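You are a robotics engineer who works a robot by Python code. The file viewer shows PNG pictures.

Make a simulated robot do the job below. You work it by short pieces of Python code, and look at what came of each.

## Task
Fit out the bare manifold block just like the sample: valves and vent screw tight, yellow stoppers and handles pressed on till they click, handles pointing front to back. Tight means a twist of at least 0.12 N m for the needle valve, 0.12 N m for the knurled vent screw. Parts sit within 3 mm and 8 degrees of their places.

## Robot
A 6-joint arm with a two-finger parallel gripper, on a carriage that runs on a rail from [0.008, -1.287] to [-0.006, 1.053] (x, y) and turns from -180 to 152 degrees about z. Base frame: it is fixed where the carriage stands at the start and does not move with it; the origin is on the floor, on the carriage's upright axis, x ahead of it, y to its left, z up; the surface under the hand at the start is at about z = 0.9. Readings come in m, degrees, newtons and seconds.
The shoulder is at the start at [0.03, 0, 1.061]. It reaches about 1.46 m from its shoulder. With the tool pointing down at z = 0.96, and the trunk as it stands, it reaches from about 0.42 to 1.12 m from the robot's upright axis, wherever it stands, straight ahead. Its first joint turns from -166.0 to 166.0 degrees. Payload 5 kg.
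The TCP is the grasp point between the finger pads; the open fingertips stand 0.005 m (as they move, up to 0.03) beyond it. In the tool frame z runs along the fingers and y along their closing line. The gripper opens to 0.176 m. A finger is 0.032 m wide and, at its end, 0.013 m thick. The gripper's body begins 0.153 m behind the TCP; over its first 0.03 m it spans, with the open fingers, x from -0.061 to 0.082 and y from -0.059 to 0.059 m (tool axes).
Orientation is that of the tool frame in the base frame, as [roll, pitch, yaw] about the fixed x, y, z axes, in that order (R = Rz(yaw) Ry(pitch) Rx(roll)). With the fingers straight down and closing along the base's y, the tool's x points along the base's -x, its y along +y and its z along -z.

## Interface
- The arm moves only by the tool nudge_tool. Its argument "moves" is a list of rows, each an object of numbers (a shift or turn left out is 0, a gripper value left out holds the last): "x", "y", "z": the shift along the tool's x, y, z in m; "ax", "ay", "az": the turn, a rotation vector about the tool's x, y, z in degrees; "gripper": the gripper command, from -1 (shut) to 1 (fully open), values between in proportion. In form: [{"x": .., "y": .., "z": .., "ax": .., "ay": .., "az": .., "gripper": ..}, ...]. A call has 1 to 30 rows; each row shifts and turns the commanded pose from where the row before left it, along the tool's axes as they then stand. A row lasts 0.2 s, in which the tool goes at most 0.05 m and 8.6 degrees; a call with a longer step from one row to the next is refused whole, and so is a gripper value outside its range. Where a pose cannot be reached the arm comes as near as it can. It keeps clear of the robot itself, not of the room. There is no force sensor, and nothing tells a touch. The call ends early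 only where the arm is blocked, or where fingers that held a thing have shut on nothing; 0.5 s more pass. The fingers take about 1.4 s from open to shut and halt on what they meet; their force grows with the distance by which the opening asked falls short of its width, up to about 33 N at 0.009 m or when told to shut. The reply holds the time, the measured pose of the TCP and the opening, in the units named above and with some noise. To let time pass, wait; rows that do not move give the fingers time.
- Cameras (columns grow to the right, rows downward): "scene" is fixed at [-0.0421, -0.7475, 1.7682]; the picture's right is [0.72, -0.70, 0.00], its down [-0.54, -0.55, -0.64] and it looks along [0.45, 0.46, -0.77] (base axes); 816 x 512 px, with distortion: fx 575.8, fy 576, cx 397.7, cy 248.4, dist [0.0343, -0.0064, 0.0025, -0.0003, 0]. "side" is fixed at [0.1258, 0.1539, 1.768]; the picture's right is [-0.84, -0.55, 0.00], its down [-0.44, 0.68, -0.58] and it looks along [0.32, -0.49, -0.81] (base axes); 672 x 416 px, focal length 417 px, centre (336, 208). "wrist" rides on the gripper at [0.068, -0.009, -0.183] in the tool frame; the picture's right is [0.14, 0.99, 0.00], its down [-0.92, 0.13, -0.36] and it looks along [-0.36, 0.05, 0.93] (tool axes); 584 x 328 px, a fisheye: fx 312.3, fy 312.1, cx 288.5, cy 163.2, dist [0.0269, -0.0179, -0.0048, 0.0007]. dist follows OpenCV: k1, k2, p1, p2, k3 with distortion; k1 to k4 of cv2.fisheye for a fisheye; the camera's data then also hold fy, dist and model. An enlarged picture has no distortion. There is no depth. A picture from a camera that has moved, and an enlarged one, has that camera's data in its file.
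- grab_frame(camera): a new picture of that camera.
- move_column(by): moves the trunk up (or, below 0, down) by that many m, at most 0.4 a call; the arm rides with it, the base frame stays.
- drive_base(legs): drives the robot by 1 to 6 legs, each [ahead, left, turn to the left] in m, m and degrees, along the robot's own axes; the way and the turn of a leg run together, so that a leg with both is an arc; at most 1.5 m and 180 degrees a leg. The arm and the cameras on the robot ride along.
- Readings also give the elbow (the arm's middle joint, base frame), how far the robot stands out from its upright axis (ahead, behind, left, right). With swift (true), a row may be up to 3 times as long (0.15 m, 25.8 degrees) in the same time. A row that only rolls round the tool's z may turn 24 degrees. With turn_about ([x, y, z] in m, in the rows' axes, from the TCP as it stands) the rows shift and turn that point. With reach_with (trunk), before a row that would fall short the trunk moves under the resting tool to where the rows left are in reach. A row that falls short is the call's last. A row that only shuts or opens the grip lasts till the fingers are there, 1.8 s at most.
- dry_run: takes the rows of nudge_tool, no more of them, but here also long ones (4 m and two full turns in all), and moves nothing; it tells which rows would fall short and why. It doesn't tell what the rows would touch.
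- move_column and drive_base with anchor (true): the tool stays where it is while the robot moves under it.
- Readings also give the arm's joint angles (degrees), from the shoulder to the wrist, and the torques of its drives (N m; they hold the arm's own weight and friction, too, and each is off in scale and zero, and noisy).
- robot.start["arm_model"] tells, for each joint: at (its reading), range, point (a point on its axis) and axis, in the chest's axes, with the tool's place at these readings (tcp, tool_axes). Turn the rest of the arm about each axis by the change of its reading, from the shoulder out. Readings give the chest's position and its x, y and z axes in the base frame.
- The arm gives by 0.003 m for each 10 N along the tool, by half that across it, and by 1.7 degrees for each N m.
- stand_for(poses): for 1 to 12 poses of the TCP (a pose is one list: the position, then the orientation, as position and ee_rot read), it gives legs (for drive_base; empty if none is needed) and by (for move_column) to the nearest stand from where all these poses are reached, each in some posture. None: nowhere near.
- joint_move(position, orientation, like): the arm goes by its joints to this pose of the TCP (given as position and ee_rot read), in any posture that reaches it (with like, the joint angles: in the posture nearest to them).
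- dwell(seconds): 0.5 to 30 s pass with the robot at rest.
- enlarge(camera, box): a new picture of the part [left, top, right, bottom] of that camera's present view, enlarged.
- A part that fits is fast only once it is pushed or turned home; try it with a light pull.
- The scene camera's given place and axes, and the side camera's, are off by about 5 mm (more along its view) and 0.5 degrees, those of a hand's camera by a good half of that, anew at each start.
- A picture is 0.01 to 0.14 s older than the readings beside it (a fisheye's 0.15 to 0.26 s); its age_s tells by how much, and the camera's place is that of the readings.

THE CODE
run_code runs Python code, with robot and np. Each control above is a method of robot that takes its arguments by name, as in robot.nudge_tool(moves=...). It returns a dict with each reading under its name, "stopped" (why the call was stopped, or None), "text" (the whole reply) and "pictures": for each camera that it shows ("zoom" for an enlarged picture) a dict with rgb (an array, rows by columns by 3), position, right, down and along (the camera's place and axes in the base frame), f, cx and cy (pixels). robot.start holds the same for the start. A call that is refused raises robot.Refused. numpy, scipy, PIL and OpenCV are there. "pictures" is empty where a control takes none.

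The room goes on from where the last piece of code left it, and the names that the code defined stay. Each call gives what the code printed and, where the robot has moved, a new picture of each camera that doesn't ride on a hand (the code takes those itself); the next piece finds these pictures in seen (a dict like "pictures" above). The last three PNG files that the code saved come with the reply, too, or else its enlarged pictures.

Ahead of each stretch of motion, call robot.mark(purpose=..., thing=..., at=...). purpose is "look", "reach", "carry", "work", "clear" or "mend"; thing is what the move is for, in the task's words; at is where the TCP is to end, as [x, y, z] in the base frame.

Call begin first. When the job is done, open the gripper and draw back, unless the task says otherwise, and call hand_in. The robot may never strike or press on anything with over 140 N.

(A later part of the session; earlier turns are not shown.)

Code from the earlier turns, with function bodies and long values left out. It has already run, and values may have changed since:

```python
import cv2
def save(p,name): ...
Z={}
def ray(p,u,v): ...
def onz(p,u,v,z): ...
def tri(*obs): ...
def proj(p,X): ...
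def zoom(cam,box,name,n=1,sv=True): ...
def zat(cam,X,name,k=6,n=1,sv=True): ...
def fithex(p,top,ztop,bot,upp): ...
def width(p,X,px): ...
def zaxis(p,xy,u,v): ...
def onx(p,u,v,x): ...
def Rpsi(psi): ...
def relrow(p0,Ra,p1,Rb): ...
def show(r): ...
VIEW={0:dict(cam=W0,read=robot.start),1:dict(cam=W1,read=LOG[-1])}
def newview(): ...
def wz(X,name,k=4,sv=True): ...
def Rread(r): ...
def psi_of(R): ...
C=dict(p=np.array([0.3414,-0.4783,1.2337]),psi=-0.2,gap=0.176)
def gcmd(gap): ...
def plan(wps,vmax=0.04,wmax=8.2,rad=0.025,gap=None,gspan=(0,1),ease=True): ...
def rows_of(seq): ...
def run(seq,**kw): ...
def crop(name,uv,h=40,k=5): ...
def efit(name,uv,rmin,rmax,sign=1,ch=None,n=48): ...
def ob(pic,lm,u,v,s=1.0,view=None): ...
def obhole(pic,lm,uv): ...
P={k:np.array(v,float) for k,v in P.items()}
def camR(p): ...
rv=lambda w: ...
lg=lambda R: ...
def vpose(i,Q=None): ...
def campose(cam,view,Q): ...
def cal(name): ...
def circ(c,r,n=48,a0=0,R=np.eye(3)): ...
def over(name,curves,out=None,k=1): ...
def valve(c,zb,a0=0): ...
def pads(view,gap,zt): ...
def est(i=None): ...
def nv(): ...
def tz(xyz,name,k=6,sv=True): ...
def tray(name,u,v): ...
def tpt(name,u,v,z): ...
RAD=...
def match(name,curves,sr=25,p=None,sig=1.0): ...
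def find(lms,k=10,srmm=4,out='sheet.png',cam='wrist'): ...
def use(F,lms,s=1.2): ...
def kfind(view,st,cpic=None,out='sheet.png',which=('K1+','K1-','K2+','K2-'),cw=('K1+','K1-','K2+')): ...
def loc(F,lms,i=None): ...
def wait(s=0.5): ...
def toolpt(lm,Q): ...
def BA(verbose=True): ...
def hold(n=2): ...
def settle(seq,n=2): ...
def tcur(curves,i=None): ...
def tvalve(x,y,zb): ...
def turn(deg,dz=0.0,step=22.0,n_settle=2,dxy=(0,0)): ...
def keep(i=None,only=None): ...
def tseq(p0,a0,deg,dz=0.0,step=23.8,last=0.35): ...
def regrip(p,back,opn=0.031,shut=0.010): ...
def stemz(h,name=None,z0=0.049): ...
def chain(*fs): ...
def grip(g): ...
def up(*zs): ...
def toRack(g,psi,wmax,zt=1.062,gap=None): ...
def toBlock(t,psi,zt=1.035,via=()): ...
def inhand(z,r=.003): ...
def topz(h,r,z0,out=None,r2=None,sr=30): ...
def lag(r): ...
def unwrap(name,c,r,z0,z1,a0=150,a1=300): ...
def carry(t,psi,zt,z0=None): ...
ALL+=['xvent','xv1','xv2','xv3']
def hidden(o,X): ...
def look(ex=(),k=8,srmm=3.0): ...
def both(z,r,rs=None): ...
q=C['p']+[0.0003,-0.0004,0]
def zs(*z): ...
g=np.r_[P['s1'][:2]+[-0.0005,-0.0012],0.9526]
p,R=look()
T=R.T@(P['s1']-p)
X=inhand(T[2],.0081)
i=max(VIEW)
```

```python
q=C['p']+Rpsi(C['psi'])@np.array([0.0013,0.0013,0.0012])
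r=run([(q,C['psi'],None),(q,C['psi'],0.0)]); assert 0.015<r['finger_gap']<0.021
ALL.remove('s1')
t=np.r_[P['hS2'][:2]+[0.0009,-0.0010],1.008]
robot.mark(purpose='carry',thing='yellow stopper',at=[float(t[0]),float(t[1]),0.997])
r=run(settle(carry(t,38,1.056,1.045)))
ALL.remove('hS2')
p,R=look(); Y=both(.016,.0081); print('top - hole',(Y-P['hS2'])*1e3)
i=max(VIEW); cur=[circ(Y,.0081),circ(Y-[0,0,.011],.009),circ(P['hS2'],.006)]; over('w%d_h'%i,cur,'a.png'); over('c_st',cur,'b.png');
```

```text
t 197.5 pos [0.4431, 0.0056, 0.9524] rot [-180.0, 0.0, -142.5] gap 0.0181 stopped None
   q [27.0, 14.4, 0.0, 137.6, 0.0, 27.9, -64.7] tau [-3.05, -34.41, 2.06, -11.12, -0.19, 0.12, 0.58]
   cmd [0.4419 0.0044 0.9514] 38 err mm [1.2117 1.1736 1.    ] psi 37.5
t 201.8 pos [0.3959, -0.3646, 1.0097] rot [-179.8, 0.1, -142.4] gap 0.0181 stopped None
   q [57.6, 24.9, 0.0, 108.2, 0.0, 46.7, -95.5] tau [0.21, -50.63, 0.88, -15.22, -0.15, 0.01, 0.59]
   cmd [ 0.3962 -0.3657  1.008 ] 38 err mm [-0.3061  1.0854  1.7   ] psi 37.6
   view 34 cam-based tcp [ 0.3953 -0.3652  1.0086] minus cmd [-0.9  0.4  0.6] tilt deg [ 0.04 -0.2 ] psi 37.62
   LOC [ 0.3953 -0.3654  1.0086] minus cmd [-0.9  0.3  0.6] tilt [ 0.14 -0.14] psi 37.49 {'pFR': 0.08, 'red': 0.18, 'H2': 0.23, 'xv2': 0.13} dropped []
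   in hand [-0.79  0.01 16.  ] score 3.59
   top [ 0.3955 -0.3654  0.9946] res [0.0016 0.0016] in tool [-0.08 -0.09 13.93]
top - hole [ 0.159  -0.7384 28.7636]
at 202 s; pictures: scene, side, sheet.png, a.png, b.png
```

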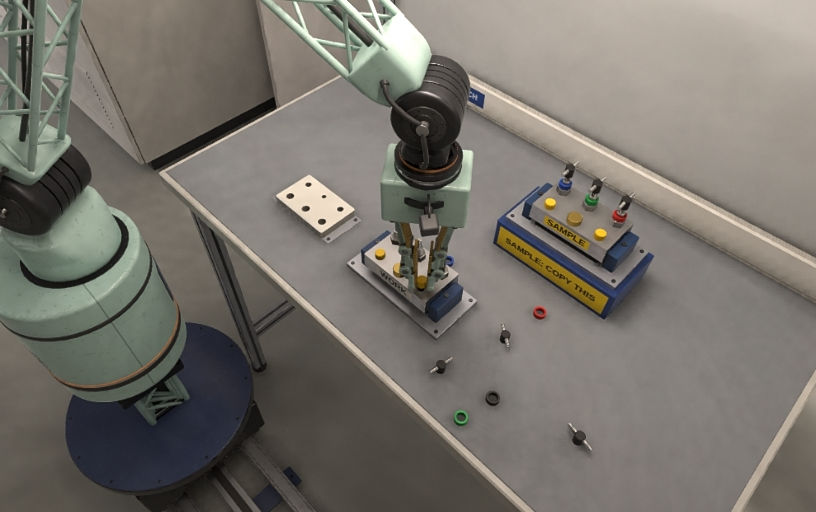

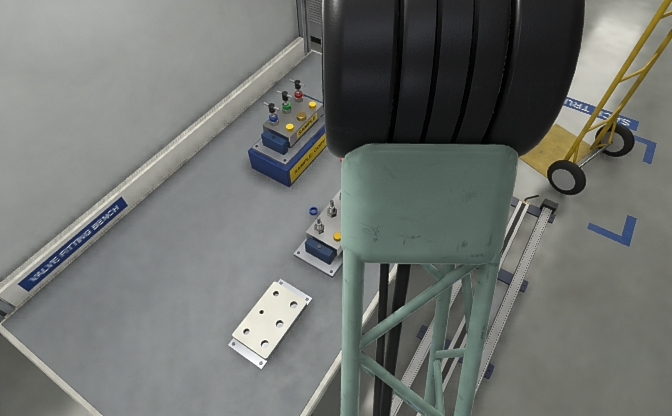

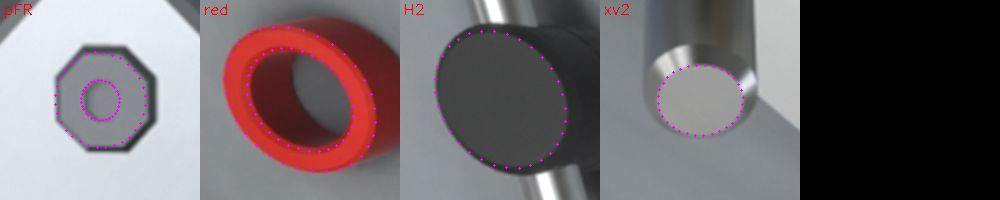

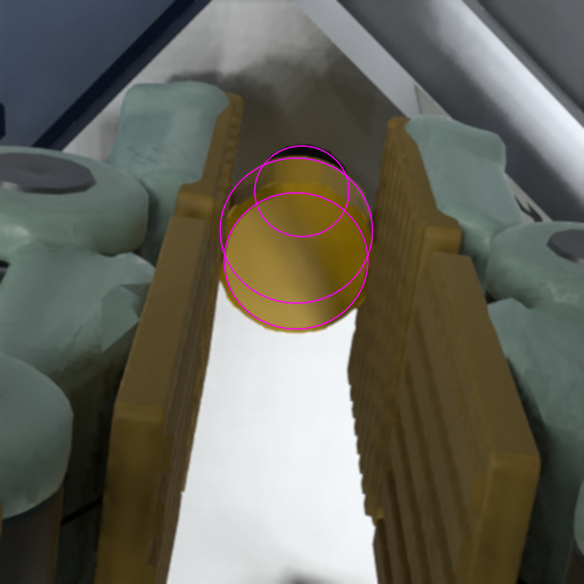

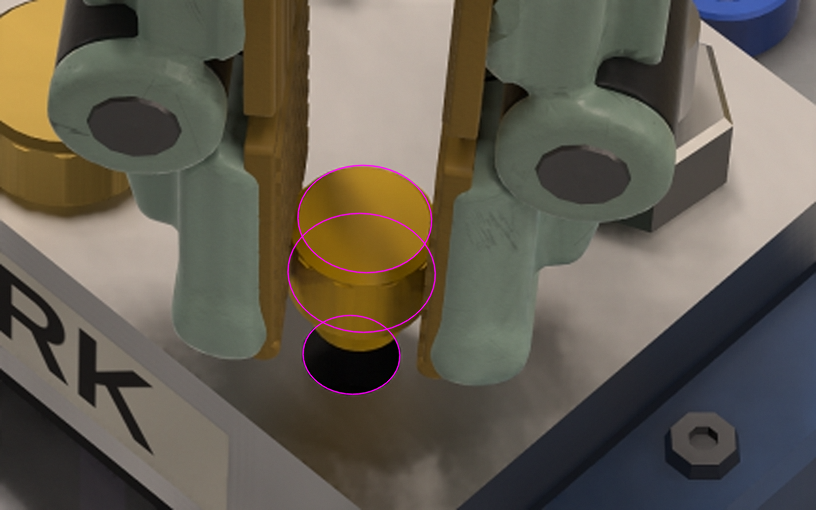

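```python
robot.mark(purpose='work',thing='yellow stopper',at=[0.3953,-0.3647,0.992])
q=C['p']+[-0.0001,0.0007,0]
r=run(settle([(np.r_[q[:2],z],C['psi'],None) for z in(1.006,1.002,0.998,0.993,0.989,0.9865)],1))
Y=topz('hS2',.0081,.013); p,R=look()
if (Y-P['hS2'])[2]<0.0128:
    r=run(settle(zs(p[2]-0.002,p[2]+0.0016),1)); topz('hS2',.0081,.013,'b.png'); p,R=look()
```

```text
t 203.3 pos [0.3948, -0.3652, 0.9928] rot [-179.6, 0.1, -142.5] gap 0.0181 stopped None
   q [57.6, 25.7, 0.0, 109.2, 0.0, 44.6, -95.4] tau [-5.3, -39.32, 2.71, -6.46, 0.56, 1.32, 0.73]
   cmd [ 0.3961 -0.365   0.9865] 38 err mm [-1.3061 -0.2146  6.3   ] psi 37.5
   top rel. hole mm [ 0.   -0.   12.43] score 3.5
   view 35 cam-based tcp [ 0.3934 -0.3653  0.9927] minus cmd [-2.7 -0.3  6.2] tilt deg [ 0.14 -0.36] psi 37.58
   LOC [ 0.3945 -0.365   0.9935] minus cmd [-1.6  0.   7. ] tilt [ 0.31 -0.36] psi 37.47 {'pFR': 0.13, 'red': 0.23, 'H2': 0.14, 'xv2': 0.08} dropped []
t 204.0 pos [0.3948, -0.3652, 0.9928] rot [-179.6, 0.0, -142.5] gap 0.0181 stopped None
   q [57.6, 25.6, 0.0, 109.2, -0.1, 44.7, -95.3] tau [-4.9, -54.29, 0.18, -14.55, 0.59, 1.78, 0.54]
   cmd [ 0.3961 -0.365   0.9951] 38 err mm [-1.3061 -0.2146 -2.2908] psi 37.5
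   top rel. hole mm [ 0.01 -0.01 12.43] score 3.49
   view 36 cam-based tcp [ 0.3935 -0.3652  0.9927] minus cmd [-2.6 -0.3 -2.4] tilt deg [ 0.04 -0.35] psi 37.56
   LOC [ 0.3945 -0.365   0.9935] minus cmd [-1.6 -0.  -1.6] tilt [ 0.16 -0.32] psi 37.51 {'pFR': 0.12, 'red': 0.22, 'H2': 0.26, 'xv2': 0.12} dropped []
at 204 s; pictures: scene, side, b.png, sheet.png
```

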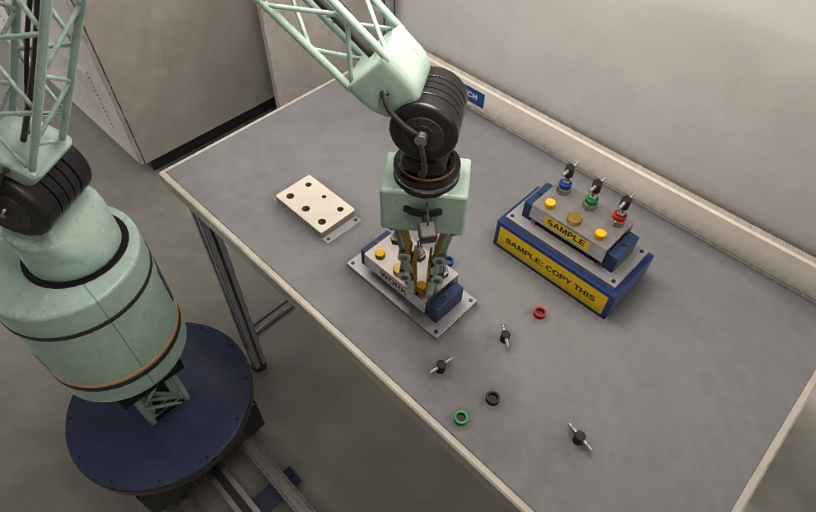

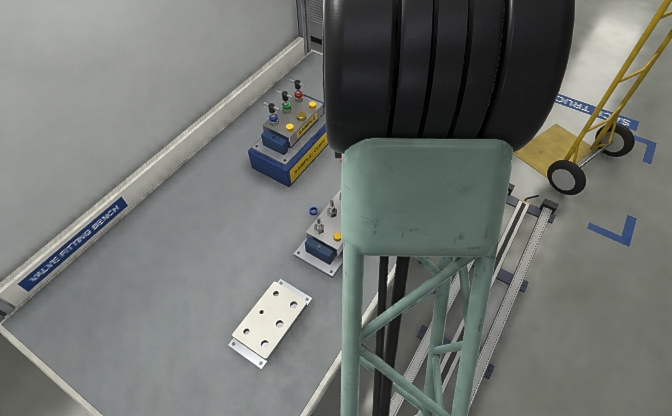

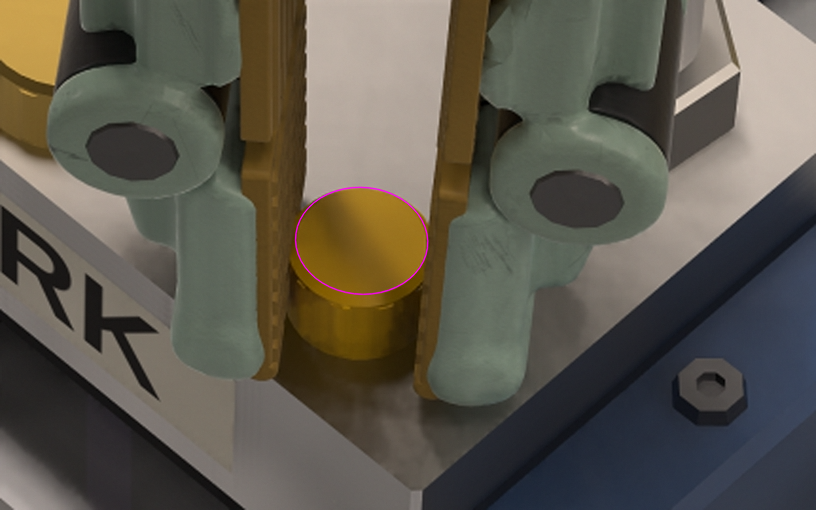

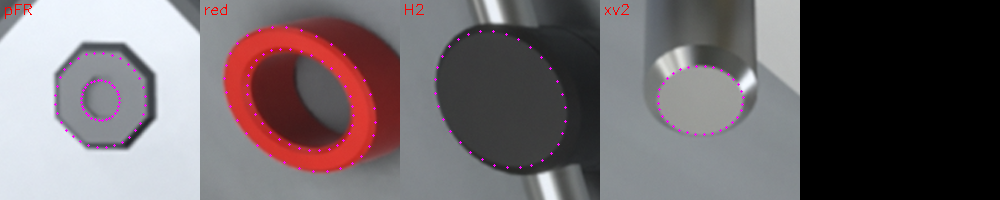

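```python
BA(['E','Lblue','Lred','Lgreen','LH1','LH2','LH3','LhV1','LhV2','LhV3'])
P['xvent']=P['hVent']+[0,0,.01225];P['xs1']=P['hS1']+[0,0,.01225];P['xs2']=P['hS2']+[0,0,.01225];RAD['xs2']=[.0081];ALL.append('xs2')
for j in'123': P['xv'+j]=P['hV'+j]+[0,0,.0501]
T=[]
for k in['blue','red','green']:
    cur=[circ(P[k]-[0,0,.0008],.0113),circ(P[k]-[0,0,.0008],.0074),circ(P[k]-[0,0,.010],.0113)]
    T.append(np.vstack([over('c0_'+k,cur)[105:405,258:558],over('s0_'+k,cur)[58:358,186:486]]))
save(cv2.resize(np.hstack(T),None,fx=1.5,fy=1.5),'a.png')
T=[];HA={}
for k,(a,b) in dict(H1=((160,240),(229,196)),H2=((403,162),(385,89)),H3=((656,474),(589,399))).items():
    A_,B_=onz(cal('c_loose'),*a,P[k][2]-.005),onz(cal('c_loose'),*b,P[k][2]-.005); d=B_-A_; HA[k]=np.degrees(np.arctan2(d[1],d[0])); print(k,HA[k],np.linalg.norm(d),(A_+B_)/2-P[k])
    cur=[circ(P[k],.0072),circ(P[k]-[0,0,.0195],.008),np.array([A_,B_])]
    T.append(np.vstack([over('c0_'+k,cur)[75:435,228:588],over('s0_'+k,cur)[58:358,156:516]]))
save(cv2.resize(np.hstack(T),None,fx=1.5,fy=1.5),'b.png')
for k,(a,b) in dict(H1=((533,159),(495,241)),H2=((365,369),(413,421)),H3=((47,238),(126,267))).items():
    A_,B_=onz(cal('w0_loose'),*a,P[k][2]-.005),onz(cal('w0_loose'),*b,P[k][2]-.005); d=B_-A_; print(k,np.degrees(np.arctan2(d[1],d[0])))
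print('sample bar',onz(cal('c_sample8'),341,123,1.091),onz(cal('c_sample8'),459,22,1.091))
print('pedestal',onz(cal('c_loose'),700,74,.904),'plate',onz(cal('c_work6'),806,460,.910),'block',onz(cal('c_work6'),696,301,.966))
```

```text
rms 0.5744835138712708
  out ('w13_bR', 'bR', 294.3695838222448, 263.14238333003743, 1.0, 13) [ 1.552  -2.1185]
E [-2.3 -0.3  2.  -0.8 -6.1 -3.3] +- [0.3 0.1 0.1 0.6 0.9 0.6]
Lblue [ 509.  -329.5  914.1] +- [0.3 0.3 0.5]
Lred [ 537.2 -521.3  914.1] +- [0.4 0.5 0.5]
Lgreen [ 292.3 -551.3  914.1] +- [0.4 0.4 0.5]
LH1 [ 333.1 -471.4  923.7] +- [0.3 0.3 0.5]
LH2 [ 452.8 -510.3  923.6] +- [0.4 0.4 0.5]
LH3 [ 393.6 -697.   923.6] +- [0.5 0.6 0.5]
LhV1 [ 441.6 -260.1  966. ] +- [0.2 0.3 0.4]
LhV2 [ 441.9 -314.1  966. ] +- [0.2 0.2 0.4]
LhV3 [ 442.2 -368.2  966. ] +- [0.3 0.3 0.4]
H1 -10.284904567501119 0.04564536963287177 [ 0.0007  0.0002 -0.005 ]
H2 50.608671432229464 0.04635606218447983 [ 0.0003  0.0007 -0.005 ]
H3 79.14874295469585 0.04491281232796104 [ 0.0006  0.0002 -0.005 ]
H1 -8.496685472169805
H2 52.320452399061125
H3 77.65743839077707
sample bar [ 0.6702 -0.4289  1.091 ] [ 0.7153 -0.4285  1.091 ]
pedestal [ 0.6119 -0.6072  0.904 ] plate [ 0.4786 -0.4272  0.91  ] block [ 0.4651 -0.3885  0.966 ]
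at 204 s; pictures: a.png, b.png
```

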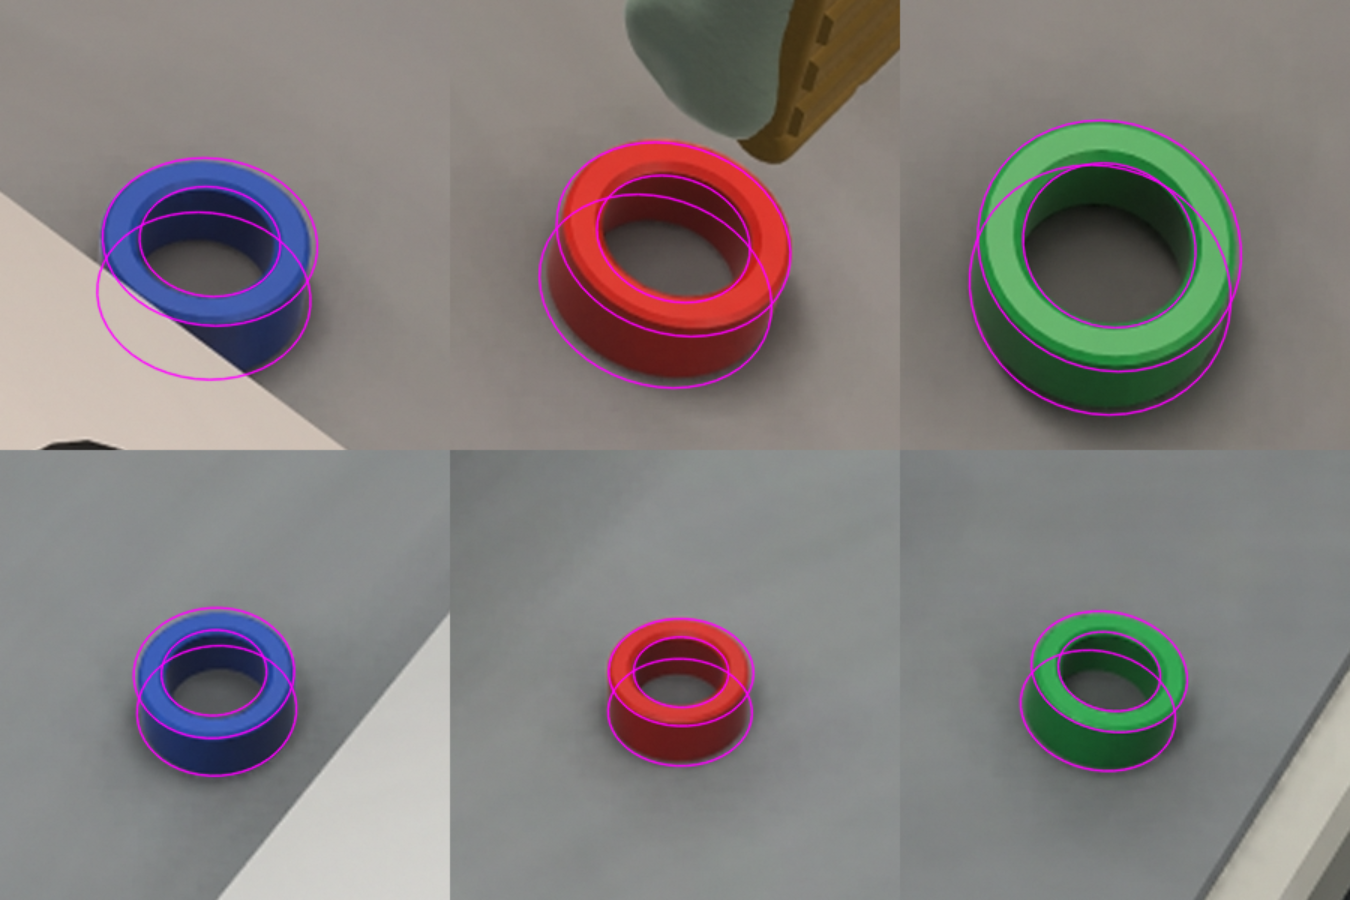

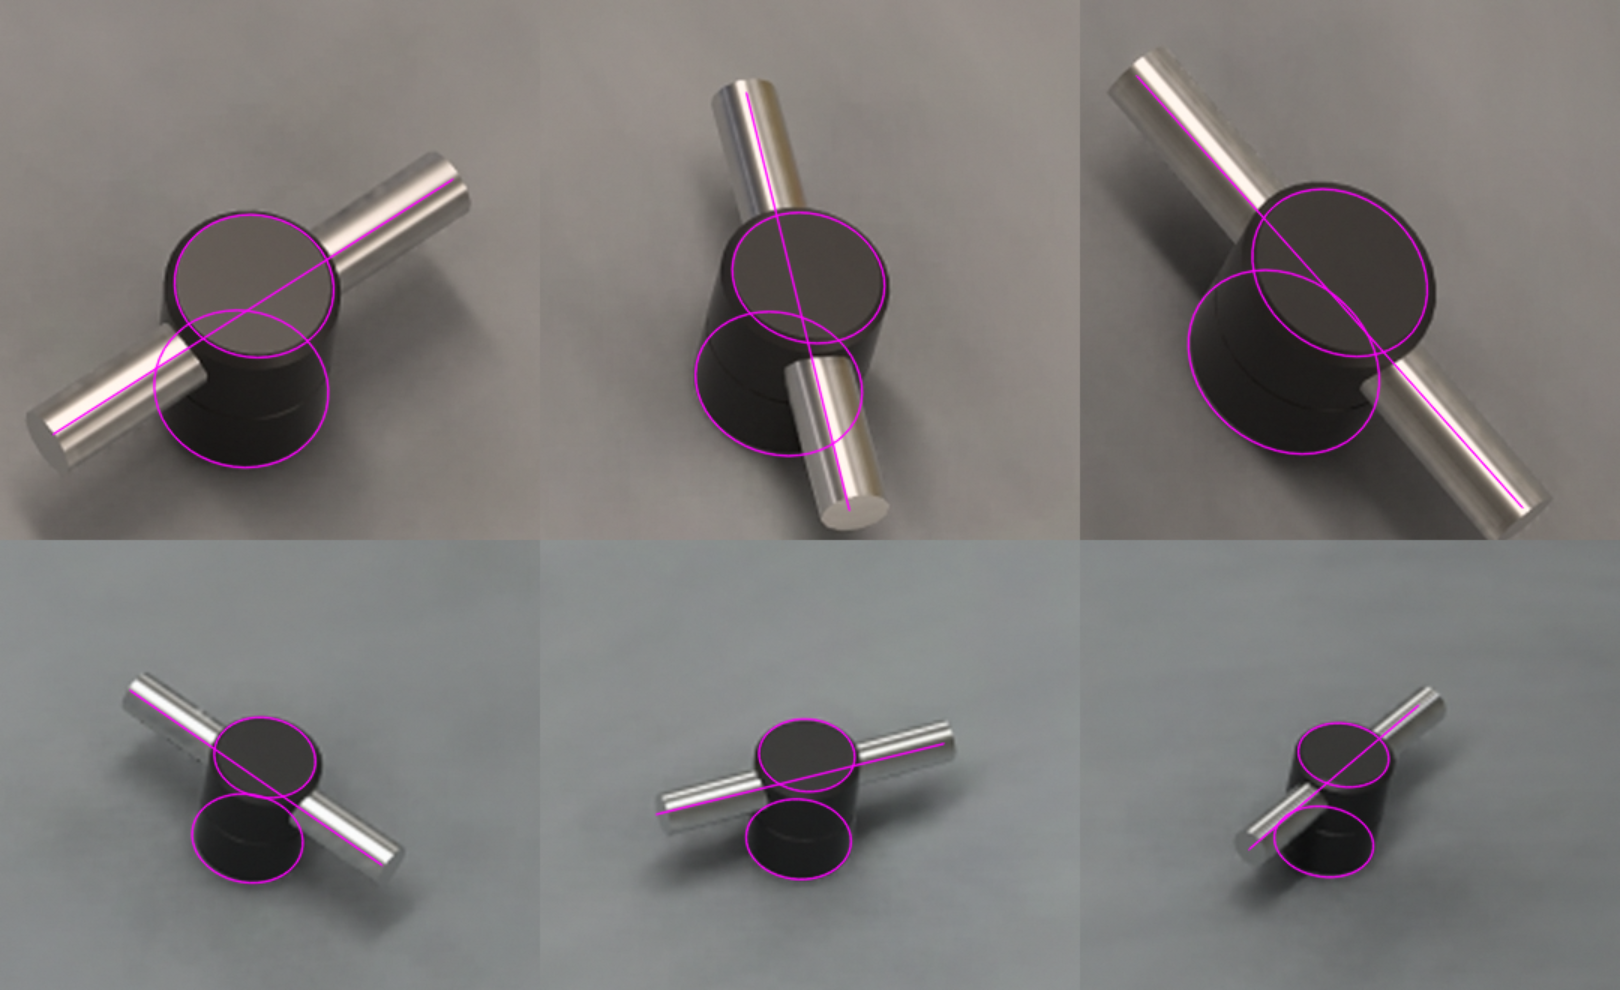

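```python
def toPart(g,psi,zt=1.062,z1=None,gap=None):
    a=C['psi']; z1=z1 or zt
    return chain(lambda:plan([([*C['p'][:2],zt],a),([g[0],g[1],z1],a+(psi-a)*0.8),([g[0],g[1],g[2]+0.035],psi)],vmax=0.035,wmax=8.3,rad=0.02,gap=gap,gspan=(.3,.7)),
                 lambda:[(np.r_[g[:2],g[2]+z],psi,None) for z in(0.018,0.006,0)])
def ringin(z):
    i=max(VIEW); name='w%d_h'%i
    if name not in Z: tz([0,0,0.015],'h',k=6,sv=False)
    c=tcur([circ([0,0,z],.0081,40),circ([0,0,z],.0102,40),circ([0,0,z+.0008],.011,40),circ([0,0,z+.0008],.0073,40)]); d,s,UV=match(name,c,sr=34,sig=1.2); uv=proj(cal(name),tcur([np.array([[0,0,z]])])[0])[0]+d
    X=tpt(name,*uv,z); print('   ring in hand',np.round(X*1e3,2),'score',round(s,2)); return X
def ringc(Y,s=1): return [circ(Y,.0081),circ(Y,.0102)]
robot.mark(purpose='clear',thing='yellow stopper',at=[0.395,-0.365,1.06])
r=run(grip(0.031))
g=np.r_[P['blue'][:2]+[0.0005,-0.0008],0.9308]
robot.mark(purpose='reach',thing='blue ring',at=g.tolist())
r=run(settle(toPart(g,2)))
ALL.remove('blue')
p,R=look(); T=R.T@(P['blue']-p); print('top in tool',T)
X=ringin(T[2]); i=max(VIEW); over('w%d_h'%i,tcur(ringc(X)),'a.png'); topz('hS2',.0081,.013,'b.png');
```

```text
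t 205.3 pos [0.3961, -0.3648, 0.9963] rot [180.0, -0.1, -142.6] gap 0.0302 stopped None
   q [57.6, 25.8, 0.0, 108.7, -0.2, 45.6, -95.2] tau [-2.14, -50.9, 0.16, -16.07, -0.26, 0.34, 0.69]
   cmd [ 0.3961 -0.365   0.9951] 38 err mm [-0.0061  0.1854  1.2092] psi 37.4
t 208.2 pos [0.5087, -0.3319, 0.9307] rot [-179.8, 0.1, -178.6] gap 0.0302 stopped None
   q [48.6, 32.2, 0.0, 106.4, -0.1, 41.2, -50.1] tau [-2.21, -58.56, 0.52, -14.27, -0.07, 0.3, 0.61]
   cmd [ 0.5095 -0.3303  0.9308] 2 err mm [-0.7849 -1.5567 -0.1   ] psi 1.4
   view 37 cam-based tcp [ 0.5099 -0.3312  0.9304] minus cmd [ 0.4 -0.9 -0.4] tilt deg [-0.01 -0.18] psi 1.32
   LOC [ 0.5087 -0.3308  0.9303] minus cmd [-0.8 -0.4 -0.5] tilt [ 0.04 -0.2 ] psi 1.33 {'pBR': 0.12, 'rF': 0.06, 'rB': 0.02, 'H2': 0.11, 'xv1': 0.1, 'xv2': 0.03, 'xv3': 0.05} dropped ['red']
top in tool [-0.0003  0.0013  0.0162]
   ring in hand [ 0.15  1.49 16.18] score 2.34
   top rel. hole mm [ 0.02 -0.02 12.28] score 3.68
at 208 s; pictures: scene, side, sheet.png, a.png, b.png
```

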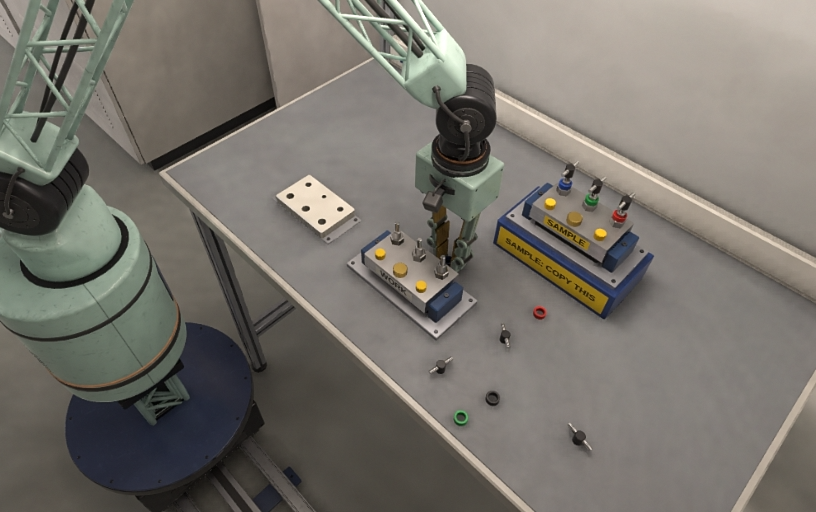

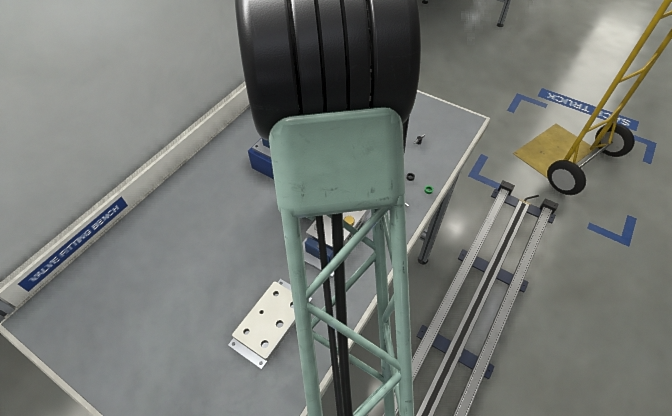

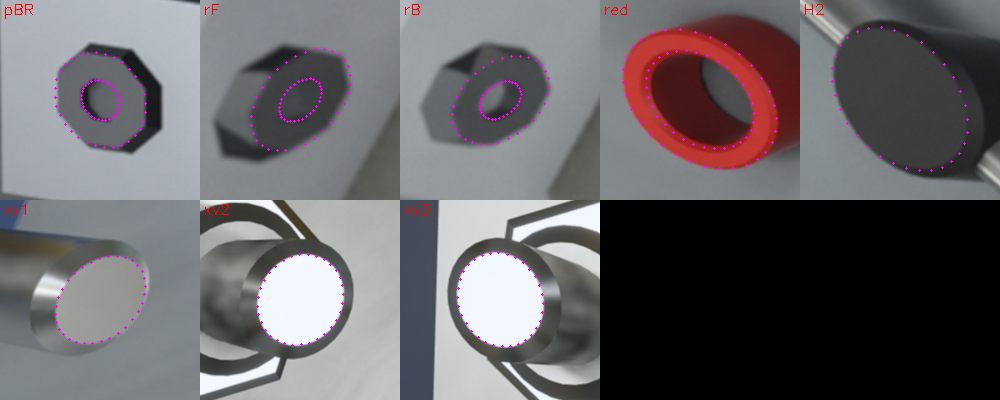

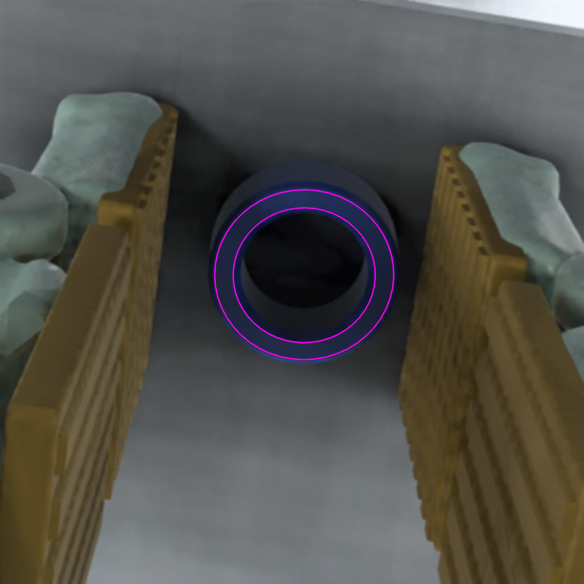

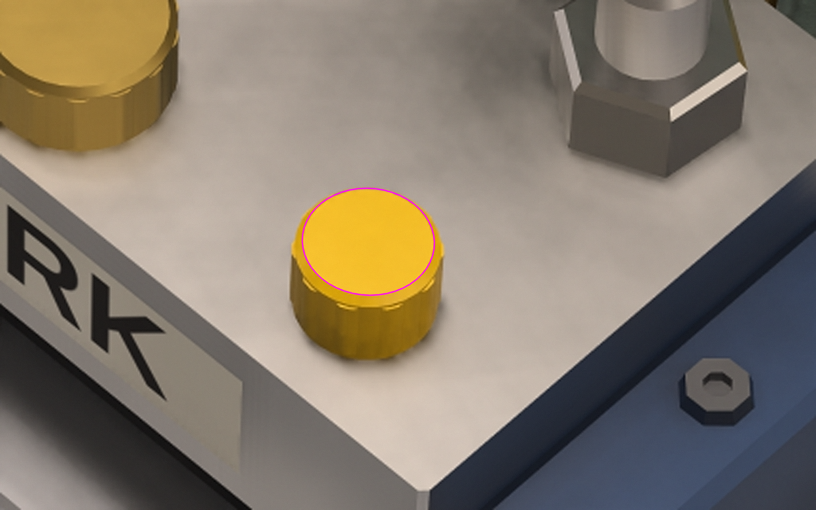

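```python
def toStem(t,psi,zt=1.078,zs_=(1.047,1.039,1.031)):
    a=C['psi']; p0=C['p'].copy()
    return chain(lambda:up(0.008),lambda:plan([([*p0[:2],1.02],a),([*(p0[:2]*.6+t[:2]*.4),zt-0.005],a+(psi-a)*.5),([t[0],t[1],zt],psi),([t[0],t[1],zs_[0]+0.007],psi)],vmax=0.035,rad=0.03),lambda:[(np.r_[t[:2],z],psi,None) for z in zs_ if z>t[2]+0.003]+[(np.array(t),psi,None)])
def ringboth(h,z):
    i=max(VIEW); p,R=vpose(i); X=ringin(z); W=p+R@X
    uvw=proj(cal('w%d_h'%i),W)[0]; zat('scene',W-[0,0,.004],'c_st',k=14,sv=False); q=cal('c_st')
    d,s,UV=match('c_st',ringc(W)+[circ(W-[0,0,.0008],.011),circ(W-[0,0,.0008],.0073)],sr=20,sig=1.5); uv=proj(q,W)[0]+d
    Y,res=tri((cal('w%d_h'%i),*uvw),(q,*uv)); print('   ring top - hole',(Y-P[h])*1e3,'wrist only',(W-P[h])*1e3,'res',res*1e3,'in tool',np.round(R.T@(Y-p)*1e3,2))
    cur=ringc(Y)+[circ(P[h]+[0,0,.0501],.003)]; over('w%d_h'%i,cur,'a.png'); over('c_st',cur,'b.png'); return Y
r=run(grip(0.016)); assert 0.019<r['finger_gap']<0.024
t=np.r_[P['hV1'][:2]+[0.0005,-0.0006],1.0255]
robot.mark(purpose='carry',thing='blue ring',at=[float(t[0]),float(t[1]),1.007])
s=toStem(t,38)
print(np.array([np.r_[a,b] for a,b,_ in s]))
r=run(settle(s))
p,R=look(); Y=ringboth('hV1',0.0162)
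```

```text
t 208.7 pos [0.5087, -0.3319, 0.9307] rot [-179.8, 0.1, -178.6] gap 0.0219 stopped None
   q [48.6, 32.2, 0.0, 106.4, -0.1, 41.2, -50.1] tau [-0.02, -57.57, 0.65, -14.09, -0.2, -0.13, 0.39]
   cmd [ 0.5095 -0.3303  0.9308] 2 err mm [-0.7849 -1.5567 -0.1   ] psi 1.4
[[ 0.5095 -0.3303  0.9388  2.    ]
 [ 0.5095 -0.3303  0.9563  2.    ]
 [ 0.5095 -0.3303  0.9912  2.0209]
 [ 0.5047 -0.3254  1.0253  5.2022]
 [ 0.4928 -0.3131  1.0524 13.0871]
 [ 0.4786 -0.2984  1.0694 21.2755]
 [ 0.4613 -0.2805  1.0756 29.4638]
 [ 0.443  -0.2616  1.0712 37.5998]
 [ 0.4421 -0.2607  1.054  38.    ]
 [ 0.4421 -0.2607  1.047  38.    ]
 [ 0.4421 -0.2607  1.039  38.    ]
 [ 0.4421 -0.2607  1.031  38.    ]
 [ 0.4421 -0.2607  1.0255 38.    ]]
t 211.8 pos [0.4418, -0.2596, 1.0273] rot [-179.9, -0.1, -142.4] gap 0.0219 stopped None
   q [48.9, 20.0, 0.0, 114.4, -0.2, 45.5, -86.6] tau [-1.1, -45.68, -0.92, -13.65, -0.03, 0.24, 0.71]
   cmd [ 0.4421 -0.2607  1.0255] 38 err mm [-0.3149  1.0506  1.8   ] psi 37.6
   view 38 cam-based tcp [ 0.4413 -0.2592  1.0263] minus cmd [-0.8  1.4  0.8] tilt deg [-0.02 -0.14] psi 37.68
   LOC [ 0.4414 -0.2592  1.0252] minus cmd [-0.7  1.5 -0.3] tilt [-0.01 -0.15] psi 37.61 {'pFL': 0.22, 'rF': 0.08, 'xvent': 0.07, 'xv2': 0.04, 'xv3': 0.07, 'xs1': 0.12} dropped []
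   ring in hand [-0.07  0.04 16.2 ] score 2.99
   ring top - hole [-0.147   0.6052 43.5662] wrist only [-0.2095  0.9058 43.0641] res [0.2555 0.2555] in tool [ 0.06 -0.24 15.7 ]
at 212 s; pictures: scene, side, sheet.png, a.png, b.png
```

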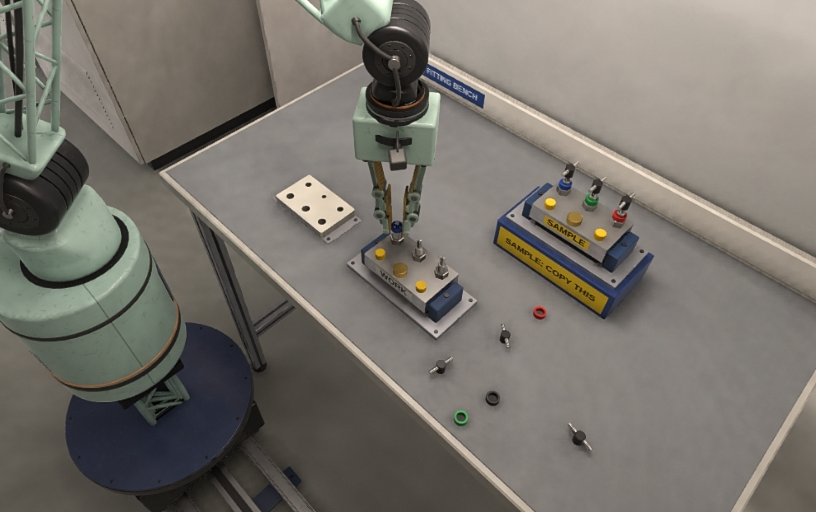

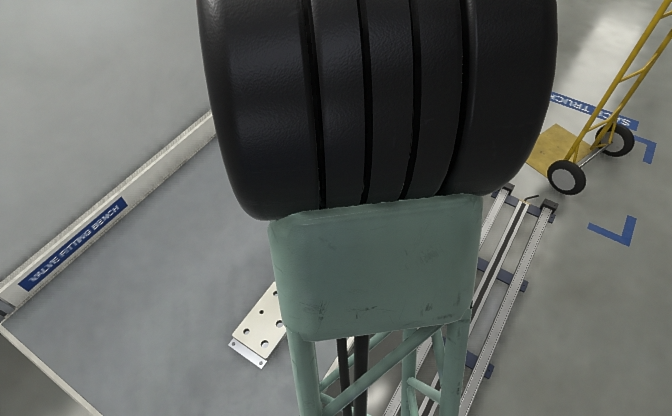

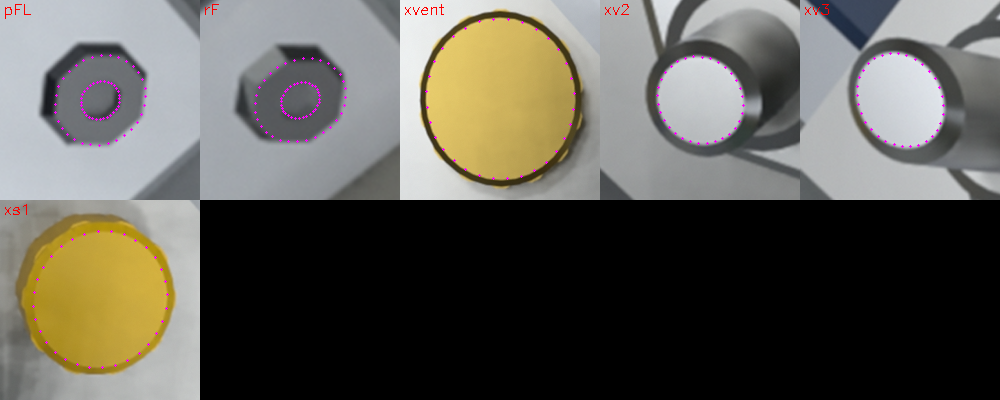

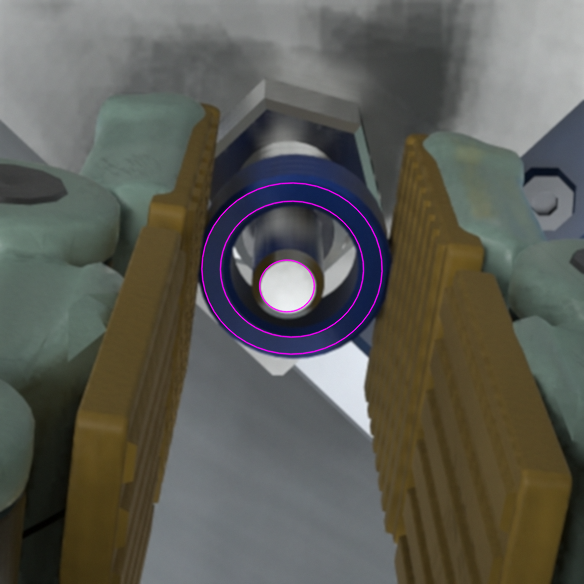

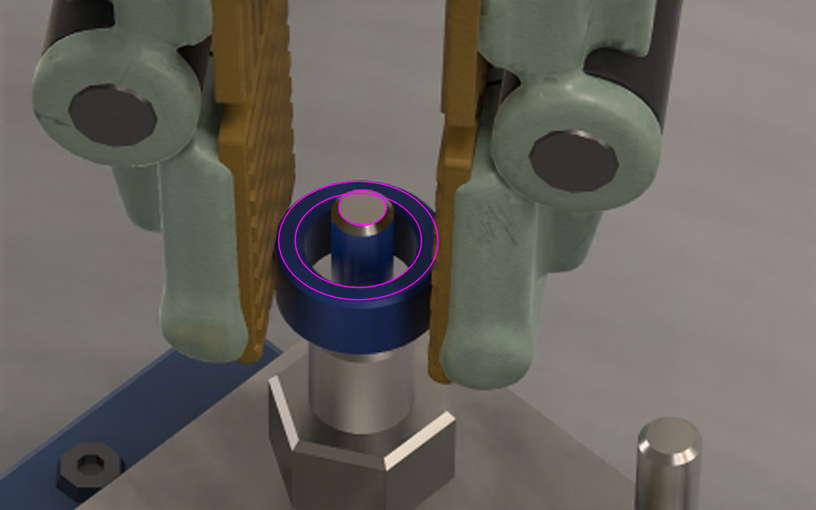

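```python
def ringdown(dxy,drop):
    q=C['p']+np.r_[dxy,0]
    return run(settle([(q-[0,0,z],C['psi'],None) for z in(0.001,0.004,0.009,0.015,drop)],1))
r=ringdown([0.0002,-0.00075],0.0205)
p,R=look(); Y=ringboth('hV1',0.016)
```

```text
t 213.1 pos [0.4436, -0.26, 1.007] rot [179.7, -0.2, -142.4] gap 0.0219 stopped None
   q [48.9, 21.3, 0.0, 115.2, -0.2, 43.6, -86.6] tau [-1.97, -44.78, 2.05, -19.47, -0.21, -1.45, 0.83]
   cmd [ 0.4423 -0.2614  1.005 ] 38 err mm [1.2851 1.4006 2.    ] psi 37.6
   view 39 cam-based tcp [ 0.4416 -0.2605  1.006 ] minus cmd [-0.7  0.9  1. ] tilt deg [-0.34  0.03] psi 37.62
   LOC [ 0.4419 -0.2605  1.0079] minus cmd [-0.4  0.9  2.9] tilt [-0.32  0.08] psi 37.58 {'pFL': 0.16, 'rF': 0.11, 'xvent': 0.01, 'xv2': 0.05, 'xv3': 0.13, 'xs1': 0.16} dropped []
   ring in hand [ 0.06 -0.04 16.  ] score 2.53
   ring top - hole [ 0.5575  0.0136 24.125 ] wrist only [ 0.2144 -0.5122 25.9632] res [0.1132 0.1132] in tool [-0.54  0.16 17.84]
at 213 s; pictures: scene, side, sheet.png, a.png, b.png
```

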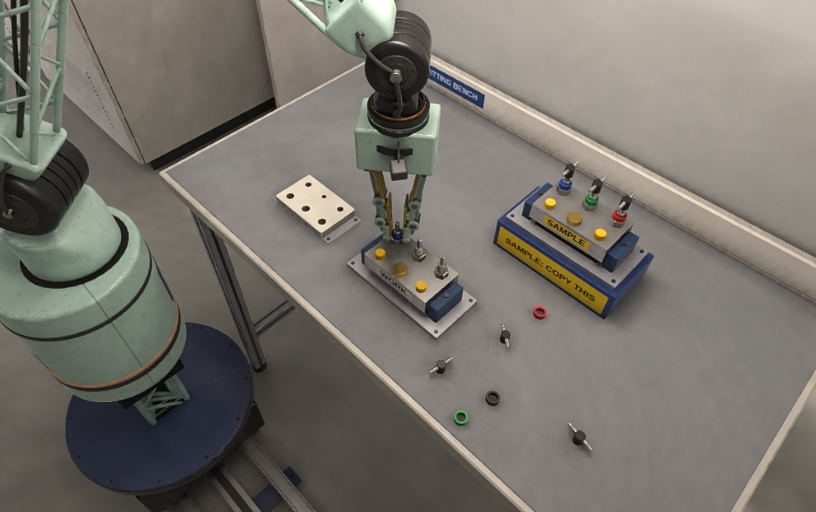

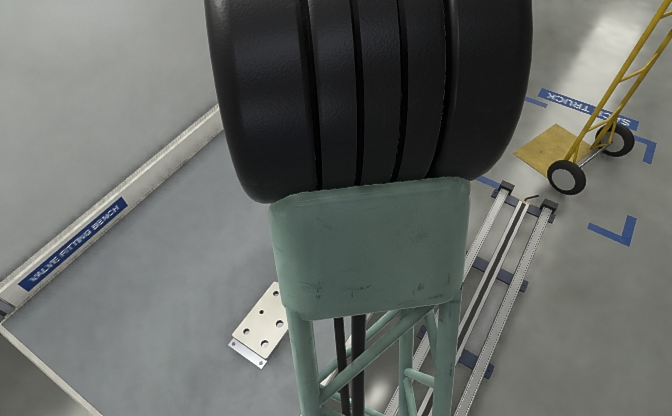

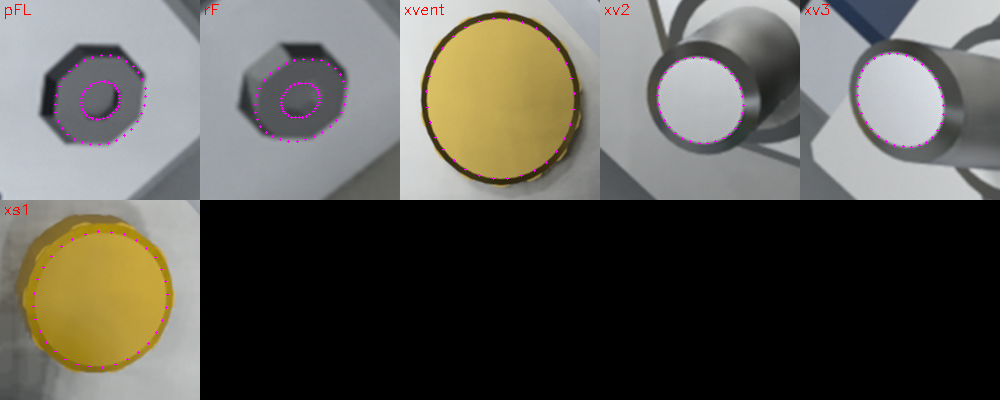

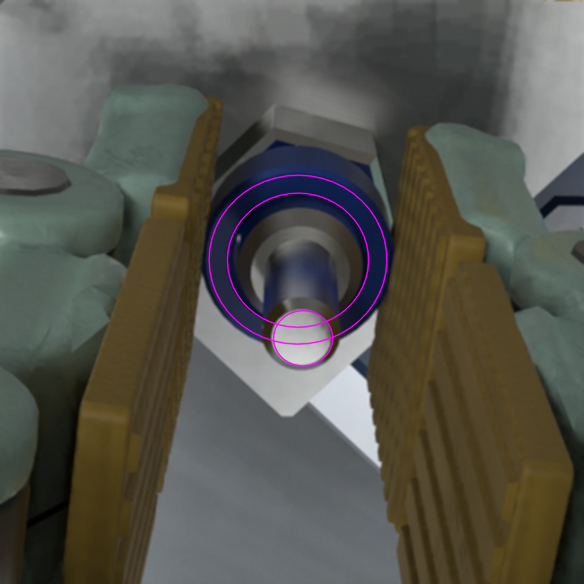

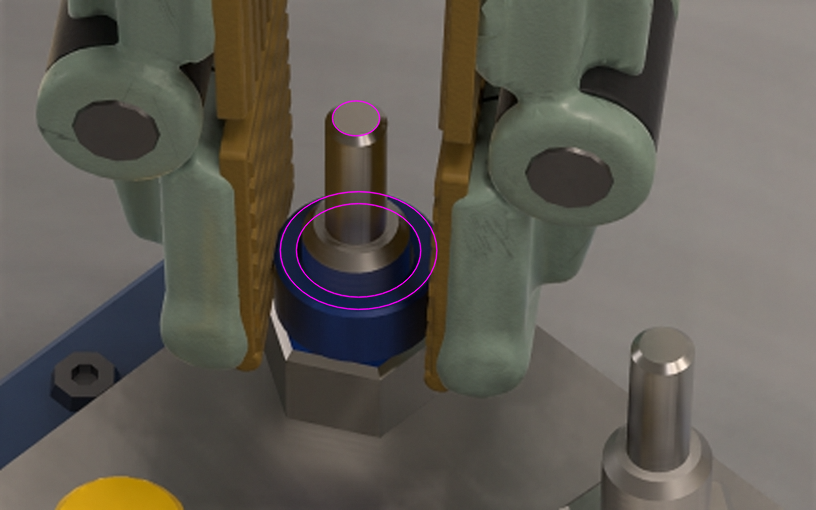

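```python
def ringz(h,out=None):
    zat('scene',P[h]+[0,0,.025],'c_st',k=14,sv=False); q=cal('c_st'); W=P[h]+[0,0,.024]
    d,s,UV=match('c_st',ringc(W)+[circ(W-[0,0,.0008],.011)],sr=25,sig=1.5); Y=zaxis(q,P[h],*(proj(q,W)[0]+d)); print('   ring top rel. hole',np.round((Y-P[h])*1e3,2))
    if out: over('c_st',ringc(Y),out)
robot.mark(purpose='clear',thing='blue ring',at=[0.442,-0.26,1.06])
r=run(grip(0.032))
g=np.r_[P['green'][:2]+[0.0007,-0.0003],0.9308]
robot.mark(purpose='reach',thing='green ring',at=g.tolist())
r=run(settle(toPart(g,38,zt=1.07,z1=1.0)))
ALL.remove('green')
p,R=look(); T=R.T@(P['green']-p); print('top in tool',T)
X=ringin(T[2]); i=max(VIEW); over('w%d_h'%i,tcur(ringc(X)),'a.png'); ringz('hV1','b.png')
```

```text
t 213.9 pos [0.4428, -0.26, 1.0059] rot [179.8, -0.1, -142.4] gap 0.0321 stopped None
   q [48.9, 21.4, 0.0, 115.3, -0.2, 43.4, -86.6] tau [-1.85, -47.29, 1.19, -13.39, 0.07, 0.05, 0.8]
   cmd [ 0.4423 -0.2614  1.005 ] 38 err mm [0.4851 1.4006 0.9   ] psi 37.6
t 217.6 pos [0.2895, -0.5489, 0.9322] rot [179.8, -0.1, -142.4] gap 0.0321 stopped None
   q [70.9, 37.7, 0.0, 94.5, -0.2, 48.0, -108.6] tau [-0.74, -64.43, 1.42, -15.64, -0.39, 0.09, 0.66]
   cmd [ 0.293  -0.5516  0.9308] 38 err mm [-3.5472  2.6774  1.4   ] psi 37.6
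   view 40 cam-based tcp [ 0.2895 -0.5486  0.9321] minus cmd [-3.5  3.   1.3] tilt deg [-0.13  0.07] psi 37.7
   LOC [ 0.2891 -0.5491  0.9318] minus cmd [-4.   2.5  1. ] tilt [-0.17  0.14] psi 37.57 {'pFR': 0.05, 'H3': 0.06} dropped []
top in tool [-0.0013 -0.0038  0.0177]
   ring in hand [-1.2  -3.47 17.69] score 3.52
   ring top rel. hole [ 0.28 -0.28 24.52]
at 218 s; pictures: scene, side, sheet.png, a.png, b.png
```

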